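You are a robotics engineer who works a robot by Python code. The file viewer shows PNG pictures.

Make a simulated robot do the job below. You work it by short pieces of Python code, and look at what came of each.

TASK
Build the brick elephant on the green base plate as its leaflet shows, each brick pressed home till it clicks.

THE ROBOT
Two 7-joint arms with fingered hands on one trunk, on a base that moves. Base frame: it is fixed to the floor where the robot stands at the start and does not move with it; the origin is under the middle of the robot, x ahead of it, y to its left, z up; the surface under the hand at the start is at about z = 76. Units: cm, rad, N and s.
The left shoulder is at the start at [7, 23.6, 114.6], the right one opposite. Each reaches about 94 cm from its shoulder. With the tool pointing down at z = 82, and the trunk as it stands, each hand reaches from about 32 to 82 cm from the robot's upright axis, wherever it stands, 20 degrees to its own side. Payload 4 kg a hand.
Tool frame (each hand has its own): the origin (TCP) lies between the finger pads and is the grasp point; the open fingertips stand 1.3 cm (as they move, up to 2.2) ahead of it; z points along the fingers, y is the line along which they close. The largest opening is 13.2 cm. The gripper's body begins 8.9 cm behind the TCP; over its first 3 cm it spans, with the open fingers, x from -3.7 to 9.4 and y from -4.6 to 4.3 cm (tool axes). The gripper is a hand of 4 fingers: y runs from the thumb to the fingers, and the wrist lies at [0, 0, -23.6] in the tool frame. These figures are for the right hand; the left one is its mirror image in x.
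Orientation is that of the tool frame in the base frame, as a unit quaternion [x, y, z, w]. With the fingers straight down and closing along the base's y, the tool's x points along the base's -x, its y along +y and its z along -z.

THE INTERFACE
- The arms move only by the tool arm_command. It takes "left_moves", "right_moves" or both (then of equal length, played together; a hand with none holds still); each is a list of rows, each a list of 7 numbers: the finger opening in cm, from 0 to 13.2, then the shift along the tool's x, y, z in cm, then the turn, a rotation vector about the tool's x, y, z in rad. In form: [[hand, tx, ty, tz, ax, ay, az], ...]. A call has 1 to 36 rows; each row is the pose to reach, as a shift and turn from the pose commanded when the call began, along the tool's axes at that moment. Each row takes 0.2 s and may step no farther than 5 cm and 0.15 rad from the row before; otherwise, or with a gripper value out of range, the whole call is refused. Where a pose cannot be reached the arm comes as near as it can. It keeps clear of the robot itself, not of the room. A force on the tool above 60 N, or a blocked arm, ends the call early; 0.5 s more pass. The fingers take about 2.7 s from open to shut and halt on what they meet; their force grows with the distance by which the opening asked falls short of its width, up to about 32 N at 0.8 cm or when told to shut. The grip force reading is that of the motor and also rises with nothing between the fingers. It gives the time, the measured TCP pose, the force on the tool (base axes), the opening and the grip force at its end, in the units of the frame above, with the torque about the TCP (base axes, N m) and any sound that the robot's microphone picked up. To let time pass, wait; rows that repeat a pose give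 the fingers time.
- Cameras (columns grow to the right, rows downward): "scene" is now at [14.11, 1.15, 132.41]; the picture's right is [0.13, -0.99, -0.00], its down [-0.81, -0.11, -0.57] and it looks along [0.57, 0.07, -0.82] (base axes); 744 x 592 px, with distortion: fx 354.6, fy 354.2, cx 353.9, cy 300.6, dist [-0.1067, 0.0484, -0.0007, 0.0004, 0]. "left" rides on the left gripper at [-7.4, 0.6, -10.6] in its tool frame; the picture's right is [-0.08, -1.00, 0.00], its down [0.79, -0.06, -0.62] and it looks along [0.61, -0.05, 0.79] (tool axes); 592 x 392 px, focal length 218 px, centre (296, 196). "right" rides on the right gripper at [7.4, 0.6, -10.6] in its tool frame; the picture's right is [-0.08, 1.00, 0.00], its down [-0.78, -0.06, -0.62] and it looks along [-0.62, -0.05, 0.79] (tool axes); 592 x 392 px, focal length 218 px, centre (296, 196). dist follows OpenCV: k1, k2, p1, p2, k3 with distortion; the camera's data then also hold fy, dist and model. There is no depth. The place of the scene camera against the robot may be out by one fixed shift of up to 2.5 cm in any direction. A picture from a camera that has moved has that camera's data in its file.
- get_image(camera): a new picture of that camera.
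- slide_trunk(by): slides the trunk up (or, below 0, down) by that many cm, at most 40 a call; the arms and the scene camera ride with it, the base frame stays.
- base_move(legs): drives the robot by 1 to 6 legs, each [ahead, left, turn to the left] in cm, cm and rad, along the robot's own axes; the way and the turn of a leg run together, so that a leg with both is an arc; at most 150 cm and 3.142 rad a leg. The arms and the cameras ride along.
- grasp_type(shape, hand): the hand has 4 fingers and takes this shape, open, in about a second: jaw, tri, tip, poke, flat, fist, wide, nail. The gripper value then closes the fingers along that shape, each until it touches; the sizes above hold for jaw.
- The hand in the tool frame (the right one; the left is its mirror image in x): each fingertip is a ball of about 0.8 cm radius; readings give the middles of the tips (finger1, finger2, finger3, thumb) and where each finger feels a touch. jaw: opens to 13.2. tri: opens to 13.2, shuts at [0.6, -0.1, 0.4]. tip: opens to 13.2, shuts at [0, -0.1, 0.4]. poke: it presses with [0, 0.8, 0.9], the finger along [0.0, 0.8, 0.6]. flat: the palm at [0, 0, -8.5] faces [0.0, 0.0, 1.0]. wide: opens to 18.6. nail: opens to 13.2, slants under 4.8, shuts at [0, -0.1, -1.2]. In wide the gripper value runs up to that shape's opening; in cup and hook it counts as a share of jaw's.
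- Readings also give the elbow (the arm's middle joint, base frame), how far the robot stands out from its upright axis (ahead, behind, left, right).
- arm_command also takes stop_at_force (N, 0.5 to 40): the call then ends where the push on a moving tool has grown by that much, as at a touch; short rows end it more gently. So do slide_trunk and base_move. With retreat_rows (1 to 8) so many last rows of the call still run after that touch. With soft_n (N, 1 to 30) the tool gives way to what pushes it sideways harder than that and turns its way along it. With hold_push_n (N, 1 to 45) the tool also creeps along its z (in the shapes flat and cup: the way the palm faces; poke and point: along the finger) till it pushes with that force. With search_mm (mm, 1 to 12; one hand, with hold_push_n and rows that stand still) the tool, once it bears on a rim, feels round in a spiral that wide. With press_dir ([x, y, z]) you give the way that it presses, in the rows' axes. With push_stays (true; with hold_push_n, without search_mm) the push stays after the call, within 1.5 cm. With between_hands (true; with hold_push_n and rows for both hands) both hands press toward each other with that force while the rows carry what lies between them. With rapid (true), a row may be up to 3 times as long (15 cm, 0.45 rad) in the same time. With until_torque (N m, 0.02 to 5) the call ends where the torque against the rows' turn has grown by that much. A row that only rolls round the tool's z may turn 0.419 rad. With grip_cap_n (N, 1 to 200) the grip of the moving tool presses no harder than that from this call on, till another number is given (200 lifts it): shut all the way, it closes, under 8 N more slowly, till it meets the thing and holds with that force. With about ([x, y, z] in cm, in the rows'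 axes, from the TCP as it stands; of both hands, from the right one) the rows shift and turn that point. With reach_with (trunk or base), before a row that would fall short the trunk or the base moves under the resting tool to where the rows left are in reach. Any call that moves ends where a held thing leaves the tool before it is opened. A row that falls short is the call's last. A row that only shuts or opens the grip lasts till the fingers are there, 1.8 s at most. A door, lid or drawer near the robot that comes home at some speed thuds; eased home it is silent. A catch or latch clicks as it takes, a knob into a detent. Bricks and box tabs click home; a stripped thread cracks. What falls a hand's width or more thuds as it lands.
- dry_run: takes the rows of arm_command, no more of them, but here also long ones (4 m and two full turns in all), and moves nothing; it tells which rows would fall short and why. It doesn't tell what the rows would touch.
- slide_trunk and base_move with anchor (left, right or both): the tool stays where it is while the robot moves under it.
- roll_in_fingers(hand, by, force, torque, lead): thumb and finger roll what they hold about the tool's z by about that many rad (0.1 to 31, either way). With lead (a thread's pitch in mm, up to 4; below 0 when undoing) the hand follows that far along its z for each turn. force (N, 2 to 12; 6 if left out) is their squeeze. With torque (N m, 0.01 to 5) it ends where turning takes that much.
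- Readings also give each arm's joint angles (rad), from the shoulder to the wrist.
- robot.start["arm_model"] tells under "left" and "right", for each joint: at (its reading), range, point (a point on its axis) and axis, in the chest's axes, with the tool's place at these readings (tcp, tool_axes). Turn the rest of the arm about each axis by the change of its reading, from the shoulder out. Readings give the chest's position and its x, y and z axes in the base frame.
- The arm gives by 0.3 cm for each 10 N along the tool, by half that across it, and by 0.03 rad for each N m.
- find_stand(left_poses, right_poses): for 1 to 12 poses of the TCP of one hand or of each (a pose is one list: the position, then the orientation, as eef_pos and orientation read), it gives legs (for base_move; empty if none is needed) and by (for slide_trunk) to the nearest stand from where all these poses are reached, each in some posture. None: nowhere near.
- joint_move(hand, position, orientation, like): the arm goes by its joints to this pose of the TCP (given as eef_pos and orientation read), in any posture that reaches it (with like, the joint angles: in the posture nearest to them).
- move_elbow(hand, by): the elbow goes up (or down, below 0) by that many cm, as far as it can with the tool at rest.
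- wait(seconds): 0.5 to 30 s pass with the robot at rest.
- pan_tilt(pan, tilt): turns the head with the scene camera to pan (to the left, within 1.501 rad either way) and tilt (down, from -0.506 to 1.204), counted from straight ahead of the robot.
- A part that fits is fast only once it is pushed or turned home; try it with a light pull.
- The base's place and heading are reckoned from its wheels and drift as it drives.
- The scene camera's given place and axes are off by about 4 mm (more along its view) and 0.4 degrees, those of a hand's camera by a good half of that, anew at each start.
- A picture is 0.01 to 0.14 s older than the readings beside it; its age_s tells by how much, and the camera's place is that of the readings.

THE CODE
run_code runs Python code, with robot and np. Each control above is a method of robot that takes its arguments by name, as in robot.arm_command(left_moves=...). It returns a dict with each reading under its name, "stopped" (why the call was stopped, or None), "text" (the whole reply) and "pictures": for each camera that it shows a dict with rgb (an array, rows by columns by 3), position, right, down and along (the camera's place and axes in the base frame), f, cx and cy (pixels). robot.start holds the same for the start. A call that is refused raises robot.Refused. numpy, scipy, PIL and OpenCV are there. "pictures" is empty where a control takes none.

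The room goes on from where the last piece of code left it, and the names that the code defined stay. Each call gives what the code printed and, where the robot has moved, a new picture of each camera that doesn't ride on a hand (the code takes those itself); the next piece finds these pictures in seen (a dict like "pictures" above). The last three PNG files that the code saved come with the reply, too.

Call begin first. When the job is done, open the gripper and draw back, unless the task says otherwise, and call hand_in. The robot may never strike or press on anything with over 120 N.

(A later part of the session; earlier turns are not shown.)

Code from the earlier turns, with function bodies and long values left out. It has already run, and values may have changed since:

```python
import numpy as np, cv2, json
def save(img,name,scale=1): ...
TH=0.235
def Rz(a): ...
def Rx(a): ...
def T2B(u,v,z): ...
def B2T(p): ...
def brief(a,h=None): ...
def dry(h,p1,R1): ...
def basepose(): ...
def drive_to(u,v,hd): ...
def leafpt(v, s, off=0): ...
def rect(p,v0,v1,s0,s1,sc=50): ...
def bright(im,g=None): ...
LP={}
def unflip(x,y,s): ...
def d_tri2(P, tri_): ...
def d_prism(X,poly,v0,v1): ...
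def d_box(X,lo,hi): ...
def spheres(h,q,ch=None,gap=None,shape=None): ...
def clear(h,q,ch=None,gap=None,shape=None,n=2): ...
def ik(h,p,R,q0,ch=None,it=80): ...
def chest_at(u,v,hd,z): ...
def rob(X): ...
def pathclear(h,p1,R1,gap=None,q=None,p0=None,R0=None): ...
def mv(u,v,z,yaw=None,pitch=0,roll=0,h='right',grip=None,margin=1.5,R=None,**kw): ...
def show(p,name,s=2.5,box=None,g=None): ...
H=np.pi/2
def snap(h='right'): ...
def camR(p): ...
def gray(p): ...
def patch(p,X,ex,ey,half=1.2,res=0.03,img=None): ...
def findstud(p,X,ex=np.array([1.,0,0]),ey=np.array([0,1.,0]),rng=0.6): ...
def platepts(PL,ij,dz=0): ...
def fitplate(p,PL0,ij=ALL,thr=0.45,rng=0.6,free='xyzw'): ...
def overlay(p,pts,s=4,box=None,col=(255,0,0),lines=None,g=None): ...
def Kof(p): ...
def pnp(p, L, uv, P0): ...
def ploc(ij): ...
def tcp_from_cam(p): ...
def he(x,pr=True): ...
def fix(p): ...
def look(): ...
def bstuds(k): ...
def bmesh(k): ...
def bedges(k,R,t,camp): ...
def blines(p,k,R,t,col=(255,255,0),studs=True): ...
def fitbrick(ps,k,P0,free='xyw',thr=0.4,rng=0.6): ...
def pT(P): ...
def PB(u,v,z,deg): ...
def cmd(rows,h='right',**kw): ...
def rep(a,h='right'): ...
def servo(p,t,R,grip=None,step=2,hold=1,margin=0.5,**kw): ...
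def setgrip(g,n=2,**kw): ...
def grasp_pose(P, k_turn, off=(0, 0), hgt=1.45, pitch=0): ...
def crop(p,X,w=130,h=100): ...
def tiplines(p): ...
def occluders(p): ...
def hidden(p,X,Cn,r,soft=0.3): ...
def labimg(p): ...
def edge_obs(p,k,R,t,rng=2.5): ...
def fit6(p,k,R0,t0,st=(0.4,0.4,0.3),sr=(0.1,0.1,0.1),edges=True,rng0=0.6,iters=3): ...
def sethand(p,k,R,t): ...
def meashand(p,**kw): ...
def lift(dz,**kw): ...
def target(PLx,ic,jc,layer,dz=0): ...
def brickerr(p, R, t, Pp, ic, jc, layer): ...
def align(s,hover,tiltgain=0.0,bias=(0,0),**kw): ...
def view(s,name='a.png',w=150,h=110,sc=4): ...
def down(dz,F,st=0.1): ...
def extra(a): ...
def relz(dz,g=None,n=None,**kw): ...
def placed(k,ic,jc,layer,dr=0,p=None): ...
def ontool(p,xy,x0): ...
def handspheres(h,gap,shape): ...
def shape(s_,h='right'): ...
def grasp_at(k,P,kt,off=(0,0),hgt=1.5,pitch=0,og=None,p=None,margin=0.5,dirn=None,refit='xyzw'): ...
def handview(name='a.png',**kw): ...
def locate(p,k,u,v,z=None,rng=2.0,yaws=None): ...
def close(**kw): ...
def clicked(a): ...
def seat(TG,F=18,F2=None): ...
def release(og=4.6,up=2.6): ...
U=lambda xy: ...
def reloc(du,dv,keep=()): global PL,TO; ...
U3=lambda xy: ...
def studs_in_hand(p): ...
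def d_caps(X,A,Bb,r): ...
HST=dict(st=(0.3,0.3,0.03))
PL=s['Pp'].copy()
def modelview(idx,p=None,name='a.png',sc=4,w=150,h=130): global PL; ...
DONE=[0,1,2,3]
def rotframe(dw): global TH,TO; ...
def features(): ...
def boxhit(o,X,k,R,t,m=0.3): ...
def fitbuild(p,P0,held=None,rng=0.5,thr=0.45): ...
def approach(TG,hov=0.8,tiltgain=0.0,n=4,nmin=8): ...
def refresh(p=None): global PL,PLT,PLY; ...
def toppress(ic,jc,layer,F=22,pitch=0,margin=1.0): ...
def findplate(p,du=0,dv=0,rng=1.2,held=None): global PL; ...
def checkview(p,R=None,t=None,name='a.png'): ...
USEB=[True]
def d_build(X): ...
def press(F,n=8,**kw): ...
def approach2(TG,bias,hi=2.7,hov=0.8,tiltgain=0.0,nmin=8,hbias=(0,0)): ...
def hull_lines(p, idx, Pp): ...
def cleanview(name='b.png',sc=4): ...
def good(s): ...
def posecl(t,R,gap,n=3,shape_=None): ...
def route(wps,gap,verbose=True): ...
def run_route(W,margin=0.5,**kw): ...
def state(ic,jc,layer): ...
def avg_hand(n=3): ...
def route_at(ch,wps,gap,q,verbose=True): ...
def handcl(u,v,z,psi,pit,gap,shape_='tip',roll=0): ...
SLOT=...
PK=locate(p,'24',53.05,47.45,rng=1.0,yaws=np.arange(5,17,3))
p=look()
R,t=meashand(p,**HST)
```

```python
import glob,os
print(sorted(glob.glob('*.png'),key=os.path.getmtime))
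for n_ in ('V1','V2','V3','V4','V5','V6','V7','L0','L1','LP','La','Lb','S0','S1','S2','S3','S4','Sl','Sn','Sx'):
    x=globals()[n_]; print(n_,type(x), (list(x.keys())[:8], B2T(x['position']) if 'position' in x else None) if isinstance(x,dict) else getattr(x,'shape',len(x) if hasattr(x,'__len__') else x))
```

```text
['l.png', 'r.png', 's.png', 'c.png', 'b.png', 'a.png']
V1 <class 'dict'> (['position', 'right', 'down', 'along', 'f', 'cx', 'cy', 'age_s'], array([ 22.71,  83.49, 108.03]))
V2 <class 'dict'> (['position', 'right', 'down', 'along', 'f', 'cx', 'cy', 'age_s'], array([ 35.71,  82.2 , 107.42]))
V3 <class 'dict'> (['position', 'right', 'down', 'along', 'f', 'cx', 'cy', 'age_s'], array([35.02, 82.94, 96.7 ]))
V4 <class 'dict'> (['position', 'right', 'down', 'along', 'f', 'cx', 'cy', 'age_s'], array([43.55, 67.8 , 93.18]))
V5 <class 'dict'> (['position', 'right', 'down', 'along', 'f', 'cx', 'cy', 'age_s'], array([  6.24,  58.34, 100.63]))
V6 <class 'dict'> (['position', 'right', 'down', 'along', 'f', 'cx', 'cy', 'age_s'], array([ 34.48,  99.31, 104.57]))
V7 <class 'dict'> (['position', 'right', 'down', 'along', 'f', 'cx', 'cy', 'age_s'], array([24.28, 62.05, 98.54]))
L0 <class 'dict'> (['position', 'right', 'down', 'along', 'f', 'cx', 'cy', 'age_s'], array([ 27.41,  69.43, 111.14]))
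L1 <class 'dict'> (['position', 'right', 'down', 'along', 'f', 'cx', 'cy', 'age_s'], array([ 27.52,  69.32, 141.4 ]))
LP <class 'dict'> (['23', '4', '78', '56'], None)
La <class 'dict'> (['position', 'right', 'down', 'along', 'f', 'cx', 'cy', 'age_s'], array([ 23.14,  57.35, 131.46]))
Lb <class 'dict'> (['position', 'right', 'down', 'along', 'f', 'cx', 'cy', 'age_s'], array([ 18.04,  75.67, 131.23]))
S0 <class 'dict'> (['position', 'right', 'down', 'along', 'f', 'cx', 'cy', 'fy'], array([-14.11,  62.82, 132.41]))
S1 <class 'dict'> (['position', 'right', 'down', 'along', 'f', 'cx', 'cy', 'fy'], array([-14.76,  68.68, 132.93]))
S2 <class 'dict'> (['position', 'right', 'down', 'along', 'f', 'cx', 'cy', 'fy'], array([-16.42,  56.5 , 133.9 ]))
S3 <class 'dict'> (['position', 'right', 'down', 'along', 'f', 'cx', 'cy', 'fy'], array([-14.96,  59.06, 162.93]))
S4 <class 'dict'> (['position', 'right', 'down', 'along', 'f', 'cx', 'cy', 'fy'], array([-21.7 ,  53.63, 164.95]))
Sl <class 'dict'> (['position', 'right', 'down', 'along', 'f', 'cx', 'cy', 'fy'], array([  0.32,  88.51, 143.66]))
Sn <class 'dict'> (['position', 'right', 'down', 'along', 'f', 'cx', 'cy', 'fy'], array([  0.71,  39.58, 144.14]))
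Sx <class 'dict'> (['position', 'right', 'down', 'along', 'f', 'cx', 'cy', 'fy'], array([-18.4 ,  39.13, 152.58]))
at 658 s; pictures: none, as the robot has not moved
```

```python
for k_ in LP: print(k_,type(LP[k_]), B2T(LP[k_]['position']) if isinstance(LP[k_],dict) else len(LP[k_]))
def one(x): return x if isinstance(x,dict) else x[0]
save(bright(rect(one(LP['56']),51.3,29.5,0,14.5,65)),'a.png',1)
save(bright(rect(one(LP['78']),30,8,0,14.5,65)),'b.png',1)
```

```text
23 <class 'dict'> [ -4.53  29.72 103.4 ]
4 <class 'dict'> [ -5.32  15.75 103.57]
78 <class 'dict'> [-10.23  20.1   93.11]
56 <class 'dict'> [-9.02 39.89 93.31]
at 658 s; pictures: a.png, b.png
```

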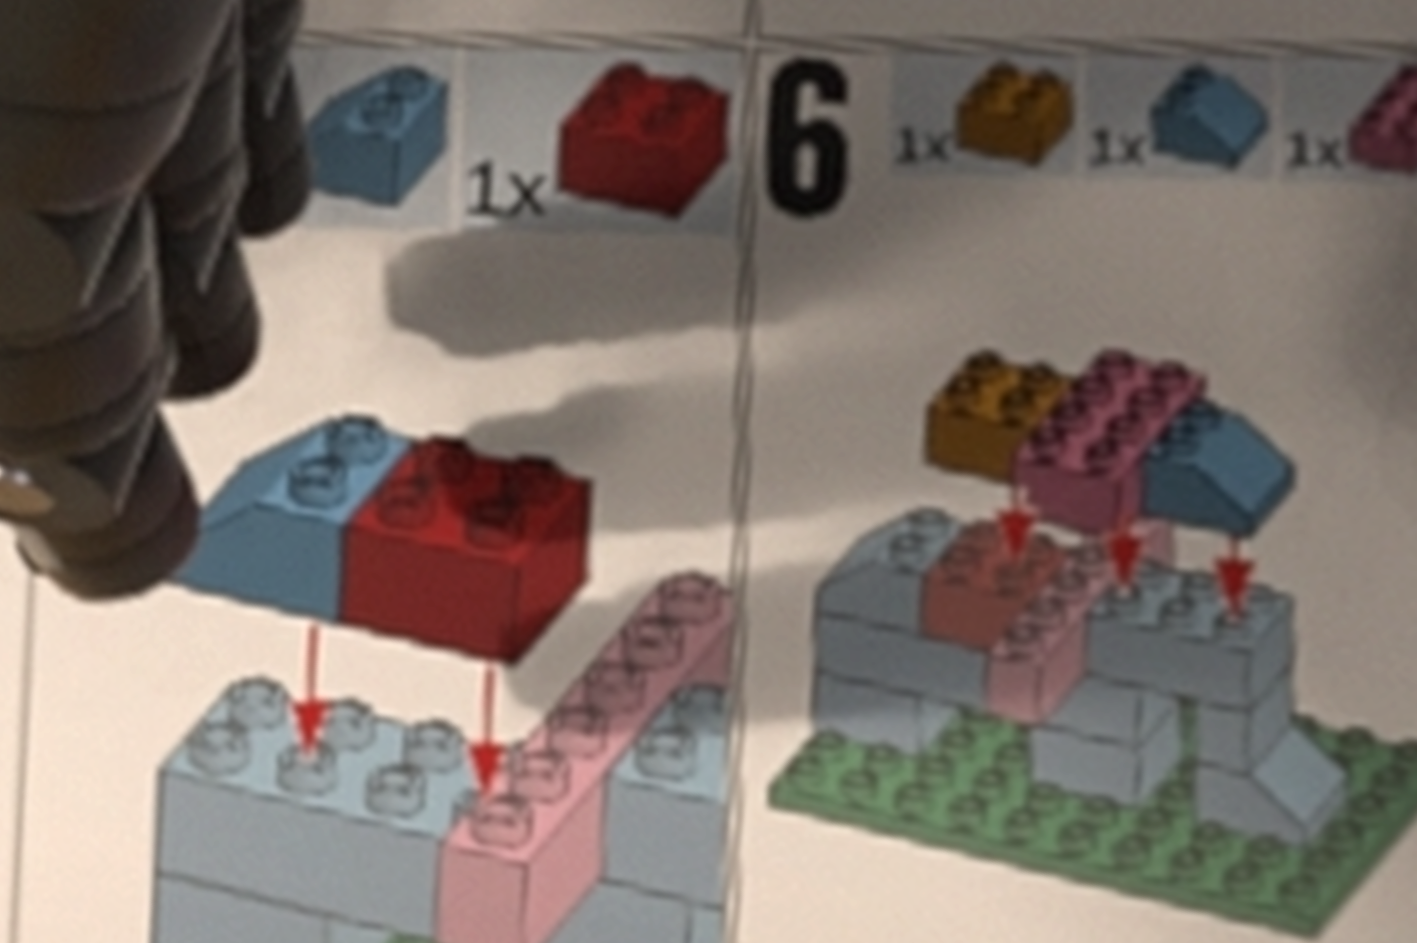

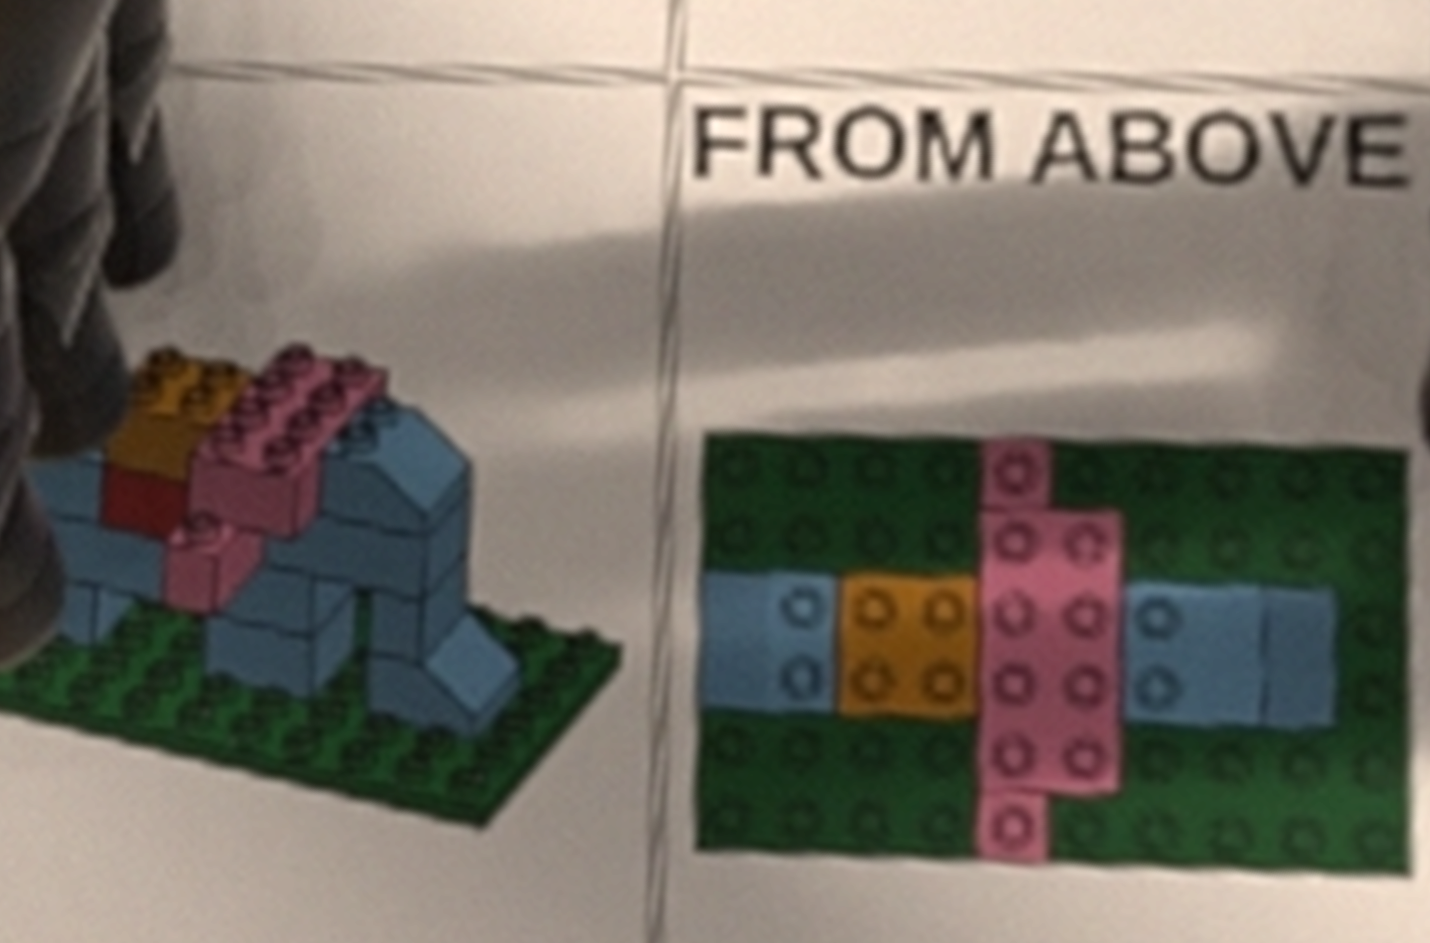

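```python
TG=(4.5,2.5,3)
USEB[0]=False
s=state(*TG); align(s,3.0,0.7,stop_at_force=3); avg_hand()
s=state(*TG); align(s,1.5,0.5,stop_at_force=3)
s=state(*TG); align(s,0.8,0,stop_at_force=3)
s=state(*TG)
if not good(s): align(s,0.8,0,stop_at_force=3); s=state(*TG)
USEB[0]=True
view(s); print(good(s))
```

```text
in hand [-0.12  0.05 -0.57] moved [ 0. -0. -0.] turned deg [-0.02 -0.03 -0.01] studs 8 rms 0.13, edge pts 91 med 0.17
plate [ 40.08  15.29  77.17 -86.9 ] 32 0.22 | ERR [ 1.21 -0.19  7.85] deg [ 0.86  0.09 -3.37]
at [40.11 15.41 87.2 ] F [0.3, 0.5, -1.6] M [0.02, 0.01, -0.01] gap 5.59 gf 32.1 
in hand [-0.14  0.05 -0.55] moved [-0.02 -0.    0.02] turned deg [-0.19 -0.41 -0.09] studs 8 rms 0.13, edge pts 95 med 0.13
in hand [-0.14  0.05 -0.55] moved [-0. -0.  0.] turned deg [-0.02  0.01 -0.01] studs 8 rms 0.12, edge pts 96 med 0.12
in hand [-0.14  0.05 -0.54] moved [-0. -0.  0.] turned deg [0.05 0.02 0.03] studs 8 rms 0.12, edge pts 95 med 0.13
in hand [-0.14  0.05 -0.54] moved [-0. -0.  0.] turned deg [0. 0. 0.] studs 8 rms 0.13, edge pts 95 med 0.13
plate [ 40.12  15.27  77.2  -86.84] 24 0.21 | ERR [-0.14 -0.11  2.95] deg [-0.37  0.55  0.02]
at [40.16 15.33 85.77] F [-0.9, 0.3, 0.5] M [0.02, 0.01, 0.01] gap 5.56 gf 31.9 
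in hand [-0.13  0.05 -0.55] moved [ 0.   -0.   -0.01] turned deg [-0.02  0.31 -0.01] studs 8 rms 0.14, edge pts 96 med 0.18
plate [ 40.09  15.25  77.13 -86.87] 22 0.22 | ERR [-0.05  0.01  1.55] deg [0.07 0.18 0.04]
at [40.16 15.15 85.02] F [-1.1, 0.0, 0.0] M [-0.02, 0.0, 0.0] gap 5.56 gf 31.6 
in hand [-0.13  0.05 -0.56] moved [ 0.01 -0.   -0.  ] turned deg [-0.05  0.14 -0.02] studs 8 rms 0.13, edge pts 97 med 0.19
plate [ 40.06  15.27  77.11 -86.87] 26 0.27 | ERR [ 0.05 -0.02  0.84] deg [0.02 0.07 0.11]
True
at 663 s; pictures: scene, a.png
```

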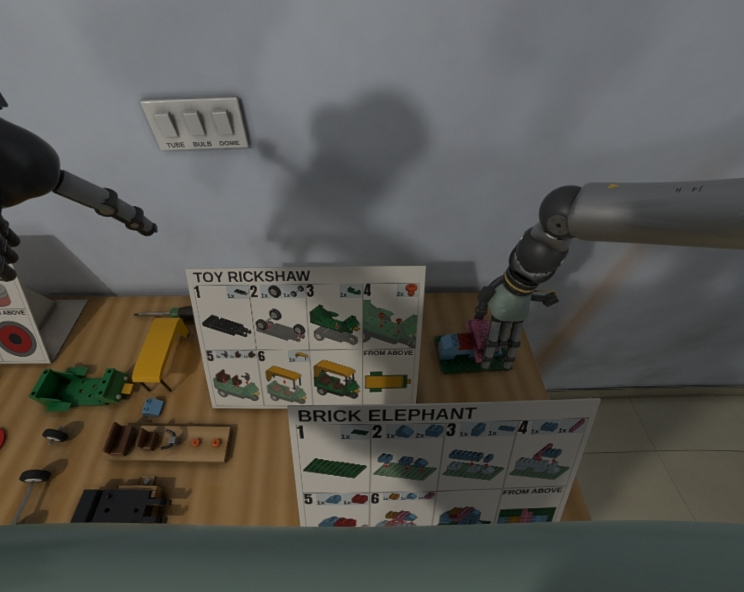

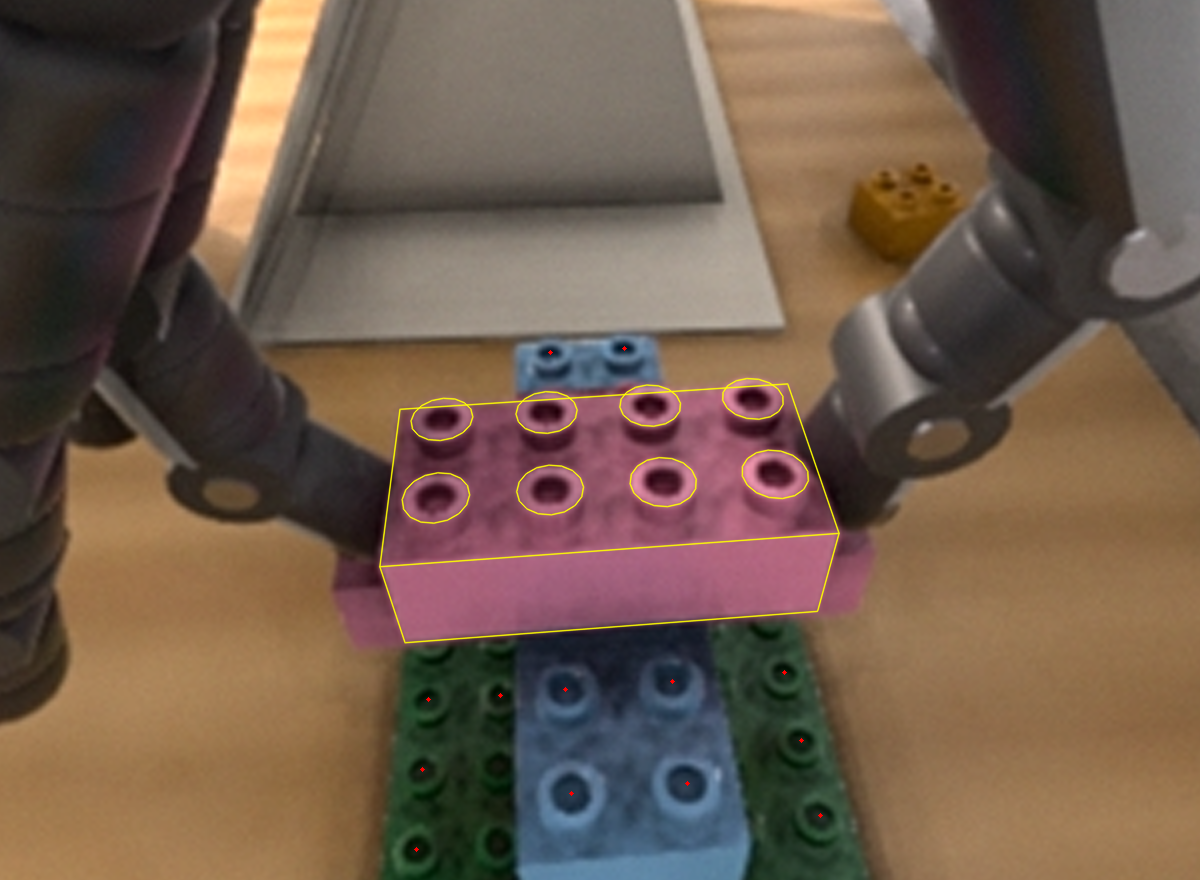

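```python
s,c=seat(TG,26)
print('click',c); view(s)
```

```text
at [40.21 15.21 84.54] F [-0.3, 0.2, -0.4] M [0.0, -0.01, 0.01] gap 5.6 gf 31.9 STOP: stopped in row 9 (right hand): the force on the tool changed by as much as was asked; the commanded pose now lies on the row's line, as far along as the tool got
in hand [-0.12  0.06 -0.56] moved [ 0.01  0.02 -0.01] turned deg [ 0.12 -0.43 -0.04] studs 8 rms 0.14, edge pts 97 med 0.16
plate [ 40.17  15.14  77.11 -86.64] 25 0.27 | ERR [-0.05  0.01  0.28] deg [ 0.18  0.49 -0.11]
at [40.4  15.16 84.05] F [-0.7, -3.6, 25.9] M [0.04, 0.04, 0.04] gap 5.63 gf 32.3 
  meanF [-0.65, -3.06, 20.11] touch [None, [-0.16, 3.36, 0.6], None, [-0.08, -3.21, 0.41]]
in hand [-0.12  0.17 -0.69] moved [ 0.    0.11 -0.13] turned deg [-0.3  -1.53 -0.02] studs 8 rms 0.09, edge pts 92 med 0.22
plate [ 40.24  15.21  77.1  -86.79] 25 0.29 | ERR [-0.09  0.01 -0.03] deg [ 0.23  2.12 -0.05]
click False
at 667 s; pictures: scene, a.png
```

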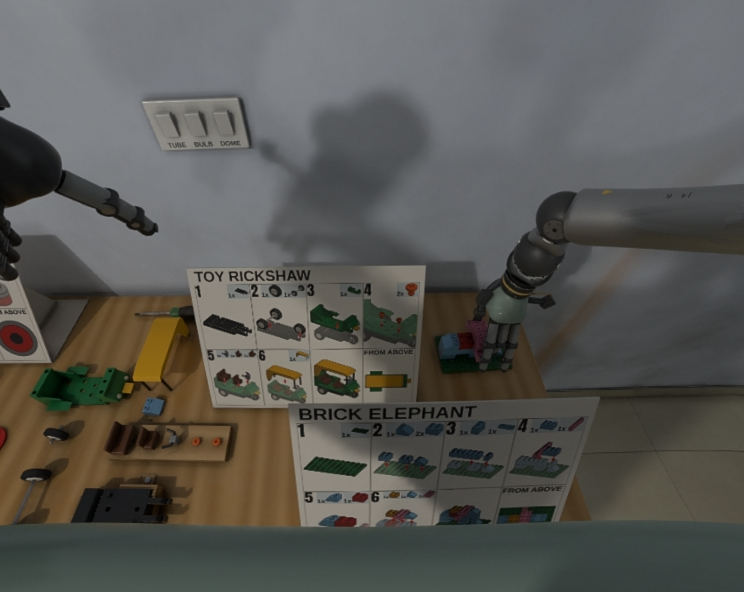

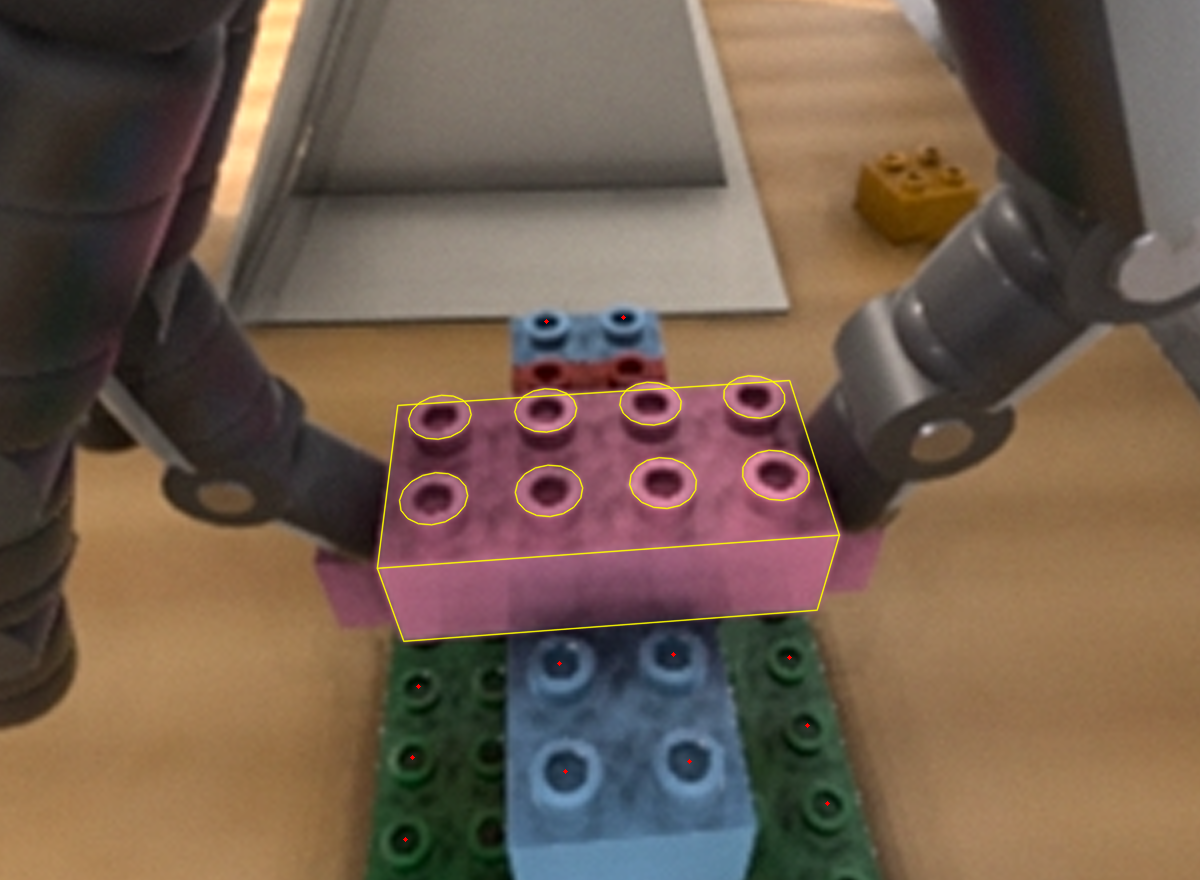

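```python
USEB[0]=False
release(og=7.6,up=2.8)
p=refresh(); Rb,tb,info=fit6(p,'24',Rz(PL[3]),target(PL,*TG),st=(.3,.3,.3),sr=(.05,.05,.05)); 
print(brickerr(p,Rb,tb,PL,*TG)[:2],info)
c=toppress(4.4,2.5,3,F=30)
USEB[0]=True
```

```text
at [40.33 15.18 84.14] F [0.0, 0.3, 2.5] M [0.01, 0.01, -0.04] gap 5.66 gf 32.4 
at [40.3  15.19 84.08] F [1.3, 0.4, -0.6] M [0.0, 0.0, -0.02] gap 7.75 gf 0.0 
at [40.26 15.06 86.87] F [-0.2, 0.7, 0.6] M [-0.01, 0.02, -0.01] gap 7.75 gf 0.1 
plate [ 40.13  15.16  77.2  -86.58] 26 0.22
(array([-0.03,  0.01,  0.03]), array([0.25, 2.27, 0.05])) studs 8 rms 0.11, edge pts 102 med 0.16
at [39.96 15.39 87.4 ] err 0.11 0.009 F [-0.6, 0.0, -0.3] gap 7.75 gf 0.1 clr (7.9, 'rickcard', 'hand') q [ 1.77  0.72 -2.17  1.72 -1.09  0.07 -0.65]
at [39.97 15.4  87.38] F [-1.4, 0.6, 0.3] M [-0.01, 0.0, -0.02] gap 0.0 gf 32.2 
plate [ 40.17  15.27  77.13 -86.69] 22 0.2
at [39.92 15.45 86.46] F [0.2, -0.1, 0.5] M [-0.01, 0.0, 0.0] gap 0.0 gf 31.7 
at [40.05 15.53 86.15] F [0.2, 0.3, 0.4] M [0.02, -0.01, 0.01] gap 0.0 gf 32.0 STOP: stopped in row 6 (right hand): the force on the tool changed by as much as was asked; the commanded pose now lies on the row's line, as far along as the tool got
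at [40.03 15.62 85.99] F [-4.1, -3.7, 29.3] M [0.09, 0.09, 0.0] gap 0.0 gf 31.5 
  > heard: click
  meanF [-2.92, -2.53, 24.03] touch None
at [40.02 15.61 86.02] F [-0.2, 0.2, 8.3] M [0.02, -0.01, 0.0] gap 0.0 gf 32.0 
at [40.04 15.45 87.26] F [-1.1, -0.5, -0.3] M [-0.03, -0.01, -0.01] gap 0.0 gf 32.0 
toppress click True
at 681 s; pictures: scene
```

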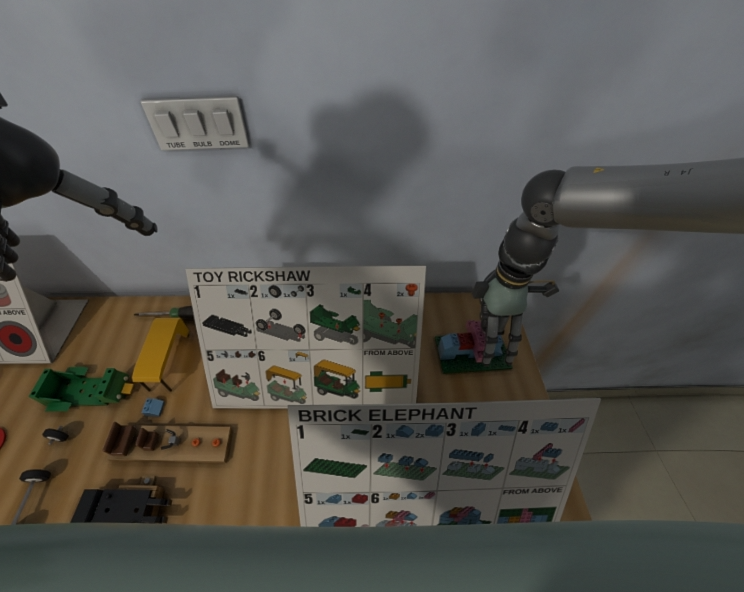

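```python
DONE.append(10)
mv(40,14,91,H,grip=4.6,margin=0.5)
p=refresh(); Rb,tb,info=fit6(p,'24',Rz(PL[3]),target(PL,*TG),st=(.3,.3,.3),sr=(.05,.05,.05)); 
print(brickerr(p,Rb,tb,PL,*TG)[:2],info)
im=cleanview()
PO=np.r_[T2B(52.1,35.9,78.46),TH+np.radians(15.3)]
for kt,pit in ((0,0.05),(0,0.1),(0,0.15),(1,0),(1,0.1)):
    t,R=grasp_pose(PO,kt,(0,0),1.5,pit); print(kt,pit,B2T(t),posecl(t,R,4.4))
```

```text
at [39.91 14.03 91.05] err 0.11 0.003 F [-0.7, -0.1, 0.2] gap 4.27 gf 0.1 clr (2.9, 'build', 'hand') q [ 1.83  0.77 -2.13  1.76 -1.16  0.1  -0.62]
plate [ 40.1   15.21  77.08 -86.64] 34 0.24
(array([0.02, 0.01, 0.04]), array([-0.32,  0.42,  0.07])) studs 8 rms 0.13, edge pts 106 med 0.11
plate [ 40.1   15.21  77.08 -86.63] 34 0.24
0 0.05 [52.06 35.97 77.98] ([(1.7, 'wall', 'hand'), (2.3, 'rickgus', 'hand'), (4.3, 'rickcard', 'wrist')], 0.0, 0.0)
0 0.1 [52.04 35.97 77.98] ([(2.1, 'rickgus', 'hand'), (2.2, 'wall', 'hand'), (3.2, 'rickcard', 'wrist')], 0.0, 0.0)
0 0.15 [52.02 35.96 77.98] ([(2.1, 'rickcard', 'wrist'), (2.1, 'rickgus', 'hand'), (2.8, 'wall', 'hand')], 0.0, 0.0)
1 0 [52.02 35.88 77.98] ([(0.9, 'wall', 'hand'), (1.0, 'rickgus', 'hand'), (4.2, 'rickcard', 'fore')], 0.0, 0.0)
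1 0.1 [52.03 35.84 77.98] ([(0.8, 'wall', 'hand'), (1.5, 'rickgus', 'hand'), (4.5, 'rickcard', 'fore')], 0.0, 0.0)
at 682 s; pictures: scene, b.png
```

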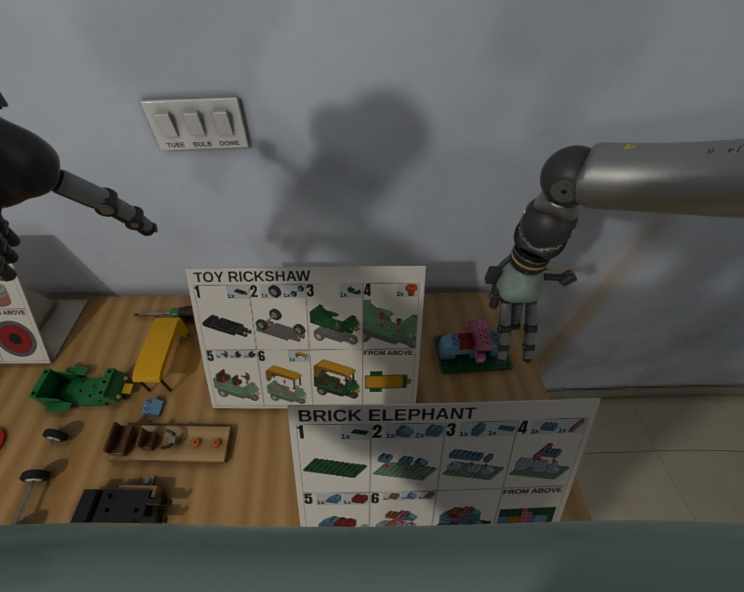

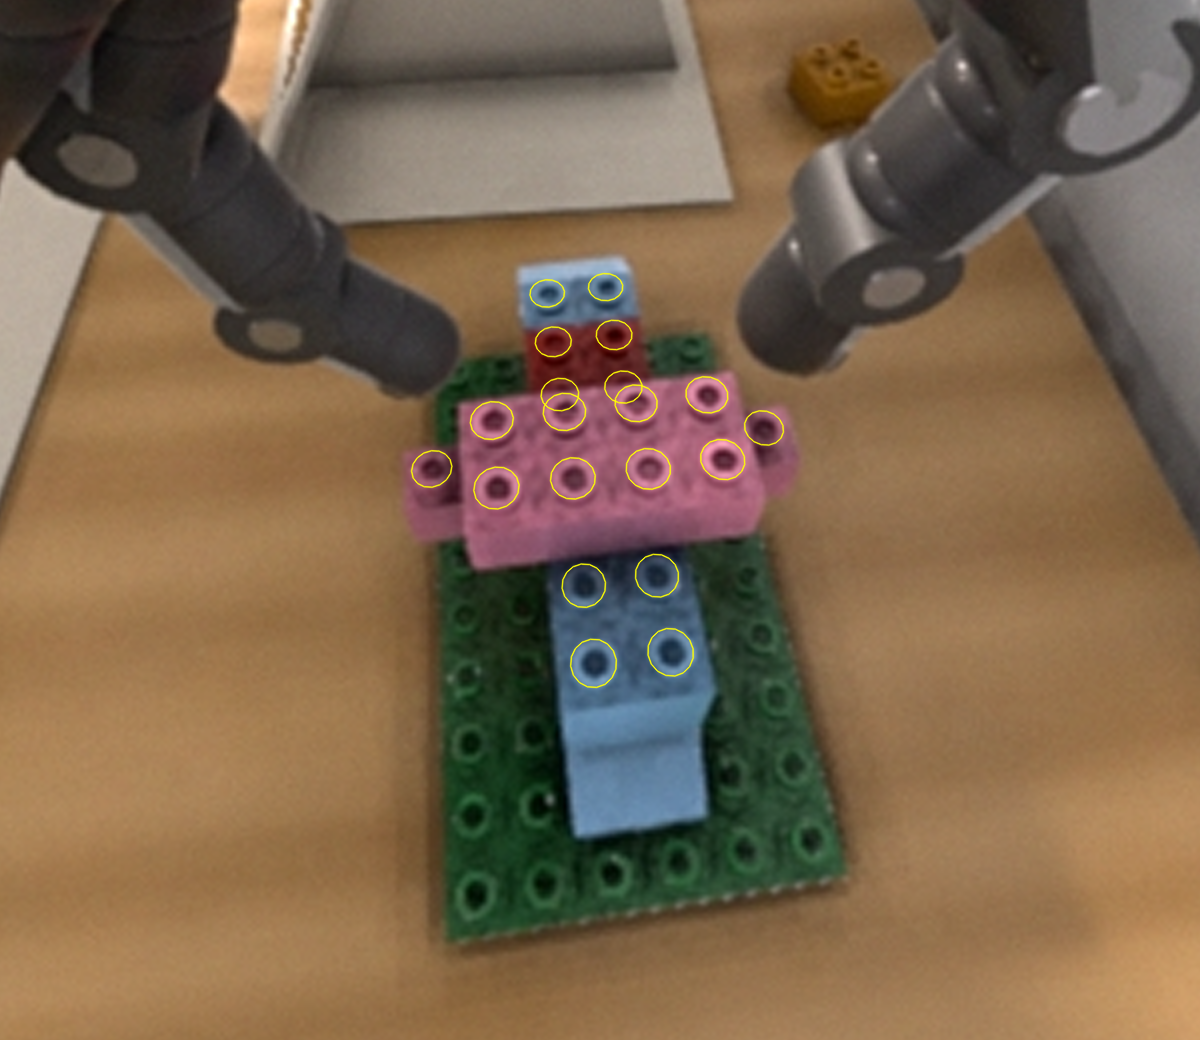

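```python
WO=[(49,15,90,70),(51,20,86,15.3,0.08),(51.7,28,83,15.3,0.08),(52,35.8,81.3,15.3,0.08)]
cs=route(WO,4.6)
assert min(c[0] for c in cs)>1.3
run_route(WO[:2],margin=1.2); run_route(WO[2:],margin=1.2,step=1.5,stop_at_force=3)
p=look(); PO=locate(p,'22',52.1,35.9,rng=1.0,yaws=np.arange(9,22,3))
save(overlay(p,[],2.5,None,lines=blines(p,'22',Rz(PO[3]),PO[:3])),'a.png')
```

```text
(49, 15, 90, 70) (4.0, 'wall', 'hand', 1.0) 0.0 [ 1.72  0.54 -2.1   1.29 -1.17  0.25 -0.47]
(51, 20, 86, 15.3, 0.08) (3.1, 'wall', 'hand', 1.0) 0.0 [ 1.54  0.49 -1.9   1.21 -1.17  0.06  0.48]
(51.7, 28, 83, 15.3, 0.08) (2.4, 'wall', 'hand', 1.0) 0.0 [ 1.47  0.29 -1.9   1.06 -1.14  0.05  0.54]
(52, 35.8, 81.3, 15.3, 0.08) (2.1, 'wall', 'hand', 0.8) 0.0 [ 1.43  0.07 -1.91  0.86 -1.14  0.07  0.57]
at [48.94 15.11 89.87] err 0.18 0.005 F [-0.6, 0.9, -0.6] gap 4.51 gf 0.1 clr (4.0, 'wall', 'hand') q [ 1.72  0.55 -2.1   1.31 -1.17  0.24 -0.45]
at [51.12 19.87 86.  ] err 0.17 0.004 F [-0.6, 0.3, 0.1] gap 4.51 gf 0.0 clr (3.1, 'wall', 'hand') q [ 1.56  0.5  -1.94  1.24 -1.14  0.07  0.5 ]
at [51.69 27.99 83.18] err 0.18 0.005 F [0.3, 0.0, 0.1] gap 4.51 gf 0.1 clr (2.4, 'wall', 'hand') q [ 1.49  0.31 -1.91  1.11 -1.13  0.04  0.56]
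at [52.1  35.83 81.09] err 0.24 0.004 F [0.4, 0.1, -0.6] gap 4.51 gf 0.1 clr (2.1, 'wall', 'hand') q [ 1.43  0.08 -1.91  0.89 -1.14  0.06  0.59]
located 22 [52.18 36.09 78.43 14.9 ] score 0.75 studs 4 rms 0.09, edge pts 80 med 0.25
at 694 s; pictures: scene, a.png
```

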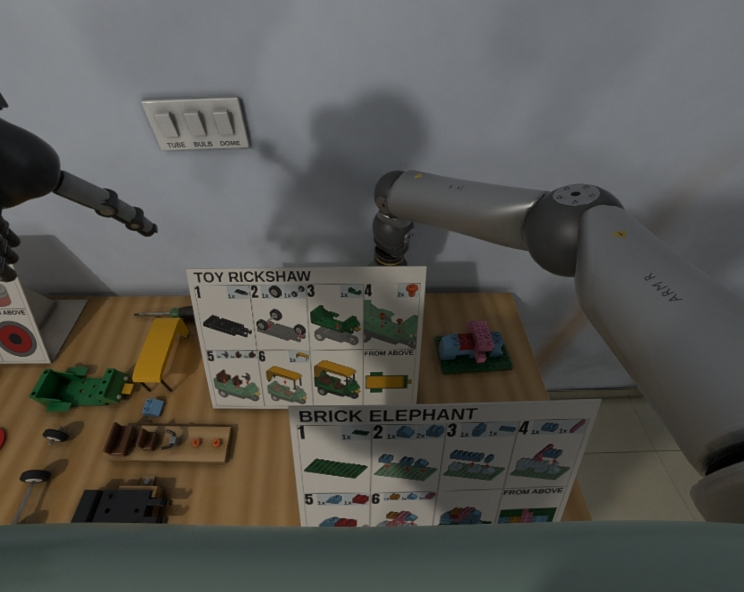

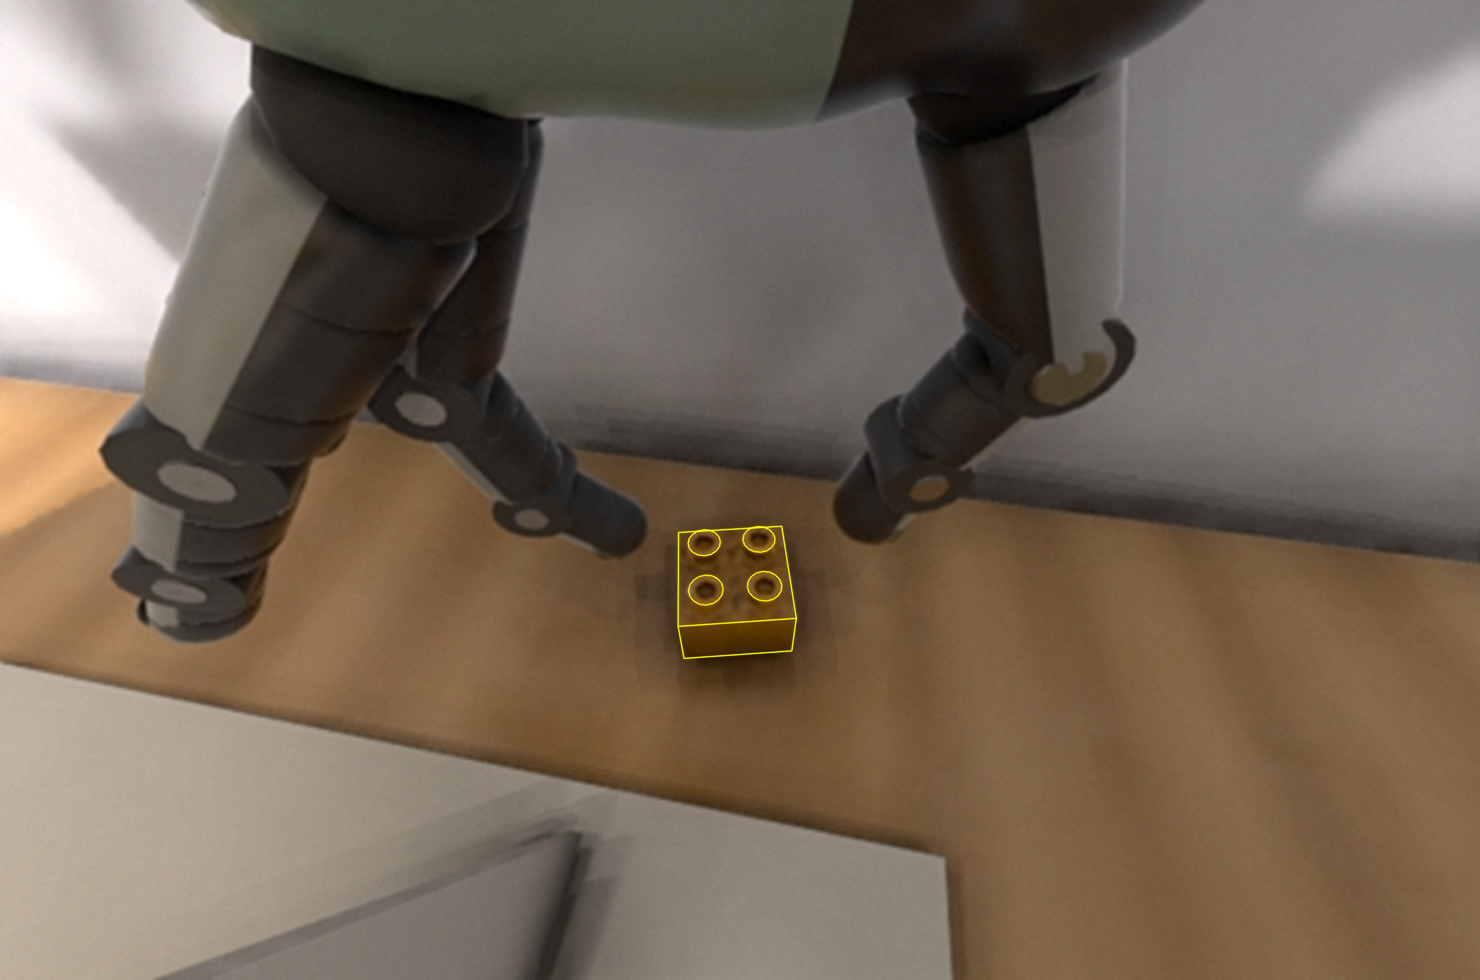

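```python
p,Rb,tb=grasp_at('22',PO,0,off=(0.05,0),hgt=1.45,pitch=0.08,og=4.6,p=p,margin=0.8)
a=close(grip_cap_n=200)
assert a['right_gripper_force']>25 and 2.4<a['right_finger_gap']<3.3
handview(None,**HST)
lift(1.5)
im=handview('b.png',**HST)
run_route(WO[::-1][:2],margin=1.2,step=1.5,stop_at_force=3); run_route([WO[1],(49,15,92,70,0.08),(40,17,92,92,0.08)],margin=1.2)
TG=(2.5,2.5,3)
s=state(*TG); view(s)
```

```text
at [52.25 36.15 79.36] F [0.4, -0.2, -0.1] M [0.03, -0.01, 0.03] gap 4.51 gf 0.0 
brick [52.24 35.9  78.37 15.06] studs 4 rms 0.09, edge pts 72 med 0.18
at [52.23 36.02 77.9 ] F [-0.5, 0.3, -0.3] M [0.0, -0.01, 0.0] gap 4.51 gf 0.2 
pinch point in brick frame [ 0.03 -0.03  1.54] studs 4 rms 0.11, edge pts 76 med 0.14
at [52.23 36.02 77.91] F [0.0, -1.0, 0.5] M [0.02, 0.02, 0.02] gap 2.73 gf 31.8 
at [52.23 36.03 77.91] F [-0.1, -0.1, -1.0] M [-0.02, 0.01, -0.03] gap 2.73 gf 32.0 
at [52.23 36.02 77.92] F [-0.2, -0.5, 0.2] M [0.02, 0.05, -0.01] gap 2.73 gf 32.2 
at [52.23 36.02 77.92] F [1.0, 0.3, -0.9] M [0.01, 0.01, 0.02] gap 2.73 gf 31.7 
  touch [None, [-0.02, 1.58, 0.36], None, [-0.01, -1.44, 0.32]] tips [[2.3, 8.01, 0.27], [-0.02, 2.13, 0.53], [-2.3, 7.72, 0.38], [0.03, -2.06, 0.32]]
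in hand [-0.07  0.2  -0.52] moved [-0.04  0.25 -0.08] turned deg [ 1.32 -0.77 -0.02] studs 4 rms 0.08, edge pts 63 med 0.15
  tilt of brick deg 1.6
at [52.25 36.01 79.46] F [0.7, 0.0, -0.5] M [-0.01, 0.02, 0.0] gap 2.73 gf 32.1 
in hand [-0.04  0.21 -0.56] moved [ 0.03  0.   -0.04] turned deg [ 0.06 -0.13  0.03] studs 4 rms 0.08, edge pts 69 med 0.10
  tilt of brick deg 1.8
at [52.05 35.83 81.17] err 0.14 0.004 F [0.7, 0.4, -0.4] gap 2.73 gf 31.9 clr (1.9, 'wall', 'hand') q [ 1.43  0.1  -1.89  0.91 -1.14  0.04  0.59]
at [51.58 28.06 83.  ] err 0.13 0.006 F [0.8, -0.2, -0.7] gap 2.73 gf 32.0 clr (2.1, 'wall', 'hand') q [ 1.5   0.3  -1.92  1.11 -1.14  0.06  0.57]
at [51.04 19.93 86.01] err 0.08 0.005 F [-0.1, 0.0, -0.2] gap 2.73 gf 31.8 clr (2.5, 'wall', 'hand') q [ 1.56  0.51 -1.9   1.25 -1.17  0.05  0.5 ]
at [48.93 15.08 92.11] err 0.16 0.003 F [0.0, 0.3, 0.5] gap 2.73 gf 31.6 clr (3.4, 'wall', 'hand') q [ 1.78  0.63 -2.08  1.38 -1.14  0.27 -0.46]
at [39.94 16.91 91.87] err 0.17 0.004 F [0.4, -0.3, 0.8] gap 2.73 gf 31.5 clr (5.8, 'build', 'hand') q [ 1.84  0.77 -2.1   1.77 -1.13  0.17 -0.63]
in hand [-0.09  0.21 -0.52] moved [-0.04  0.    0.04] turned deg [-0.04  0.83  0.01] studs 4 rms 0.11, edge pts 70 med 0.41
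plate [ 40.15  15.19  77.16 -86.6 ] 25 0.19 | ERR [ 1.38 -0.23  7.64] deg [ 1.46  0.76 -1.76]
at 710 s; pictures: scene, b.png, a.png
```

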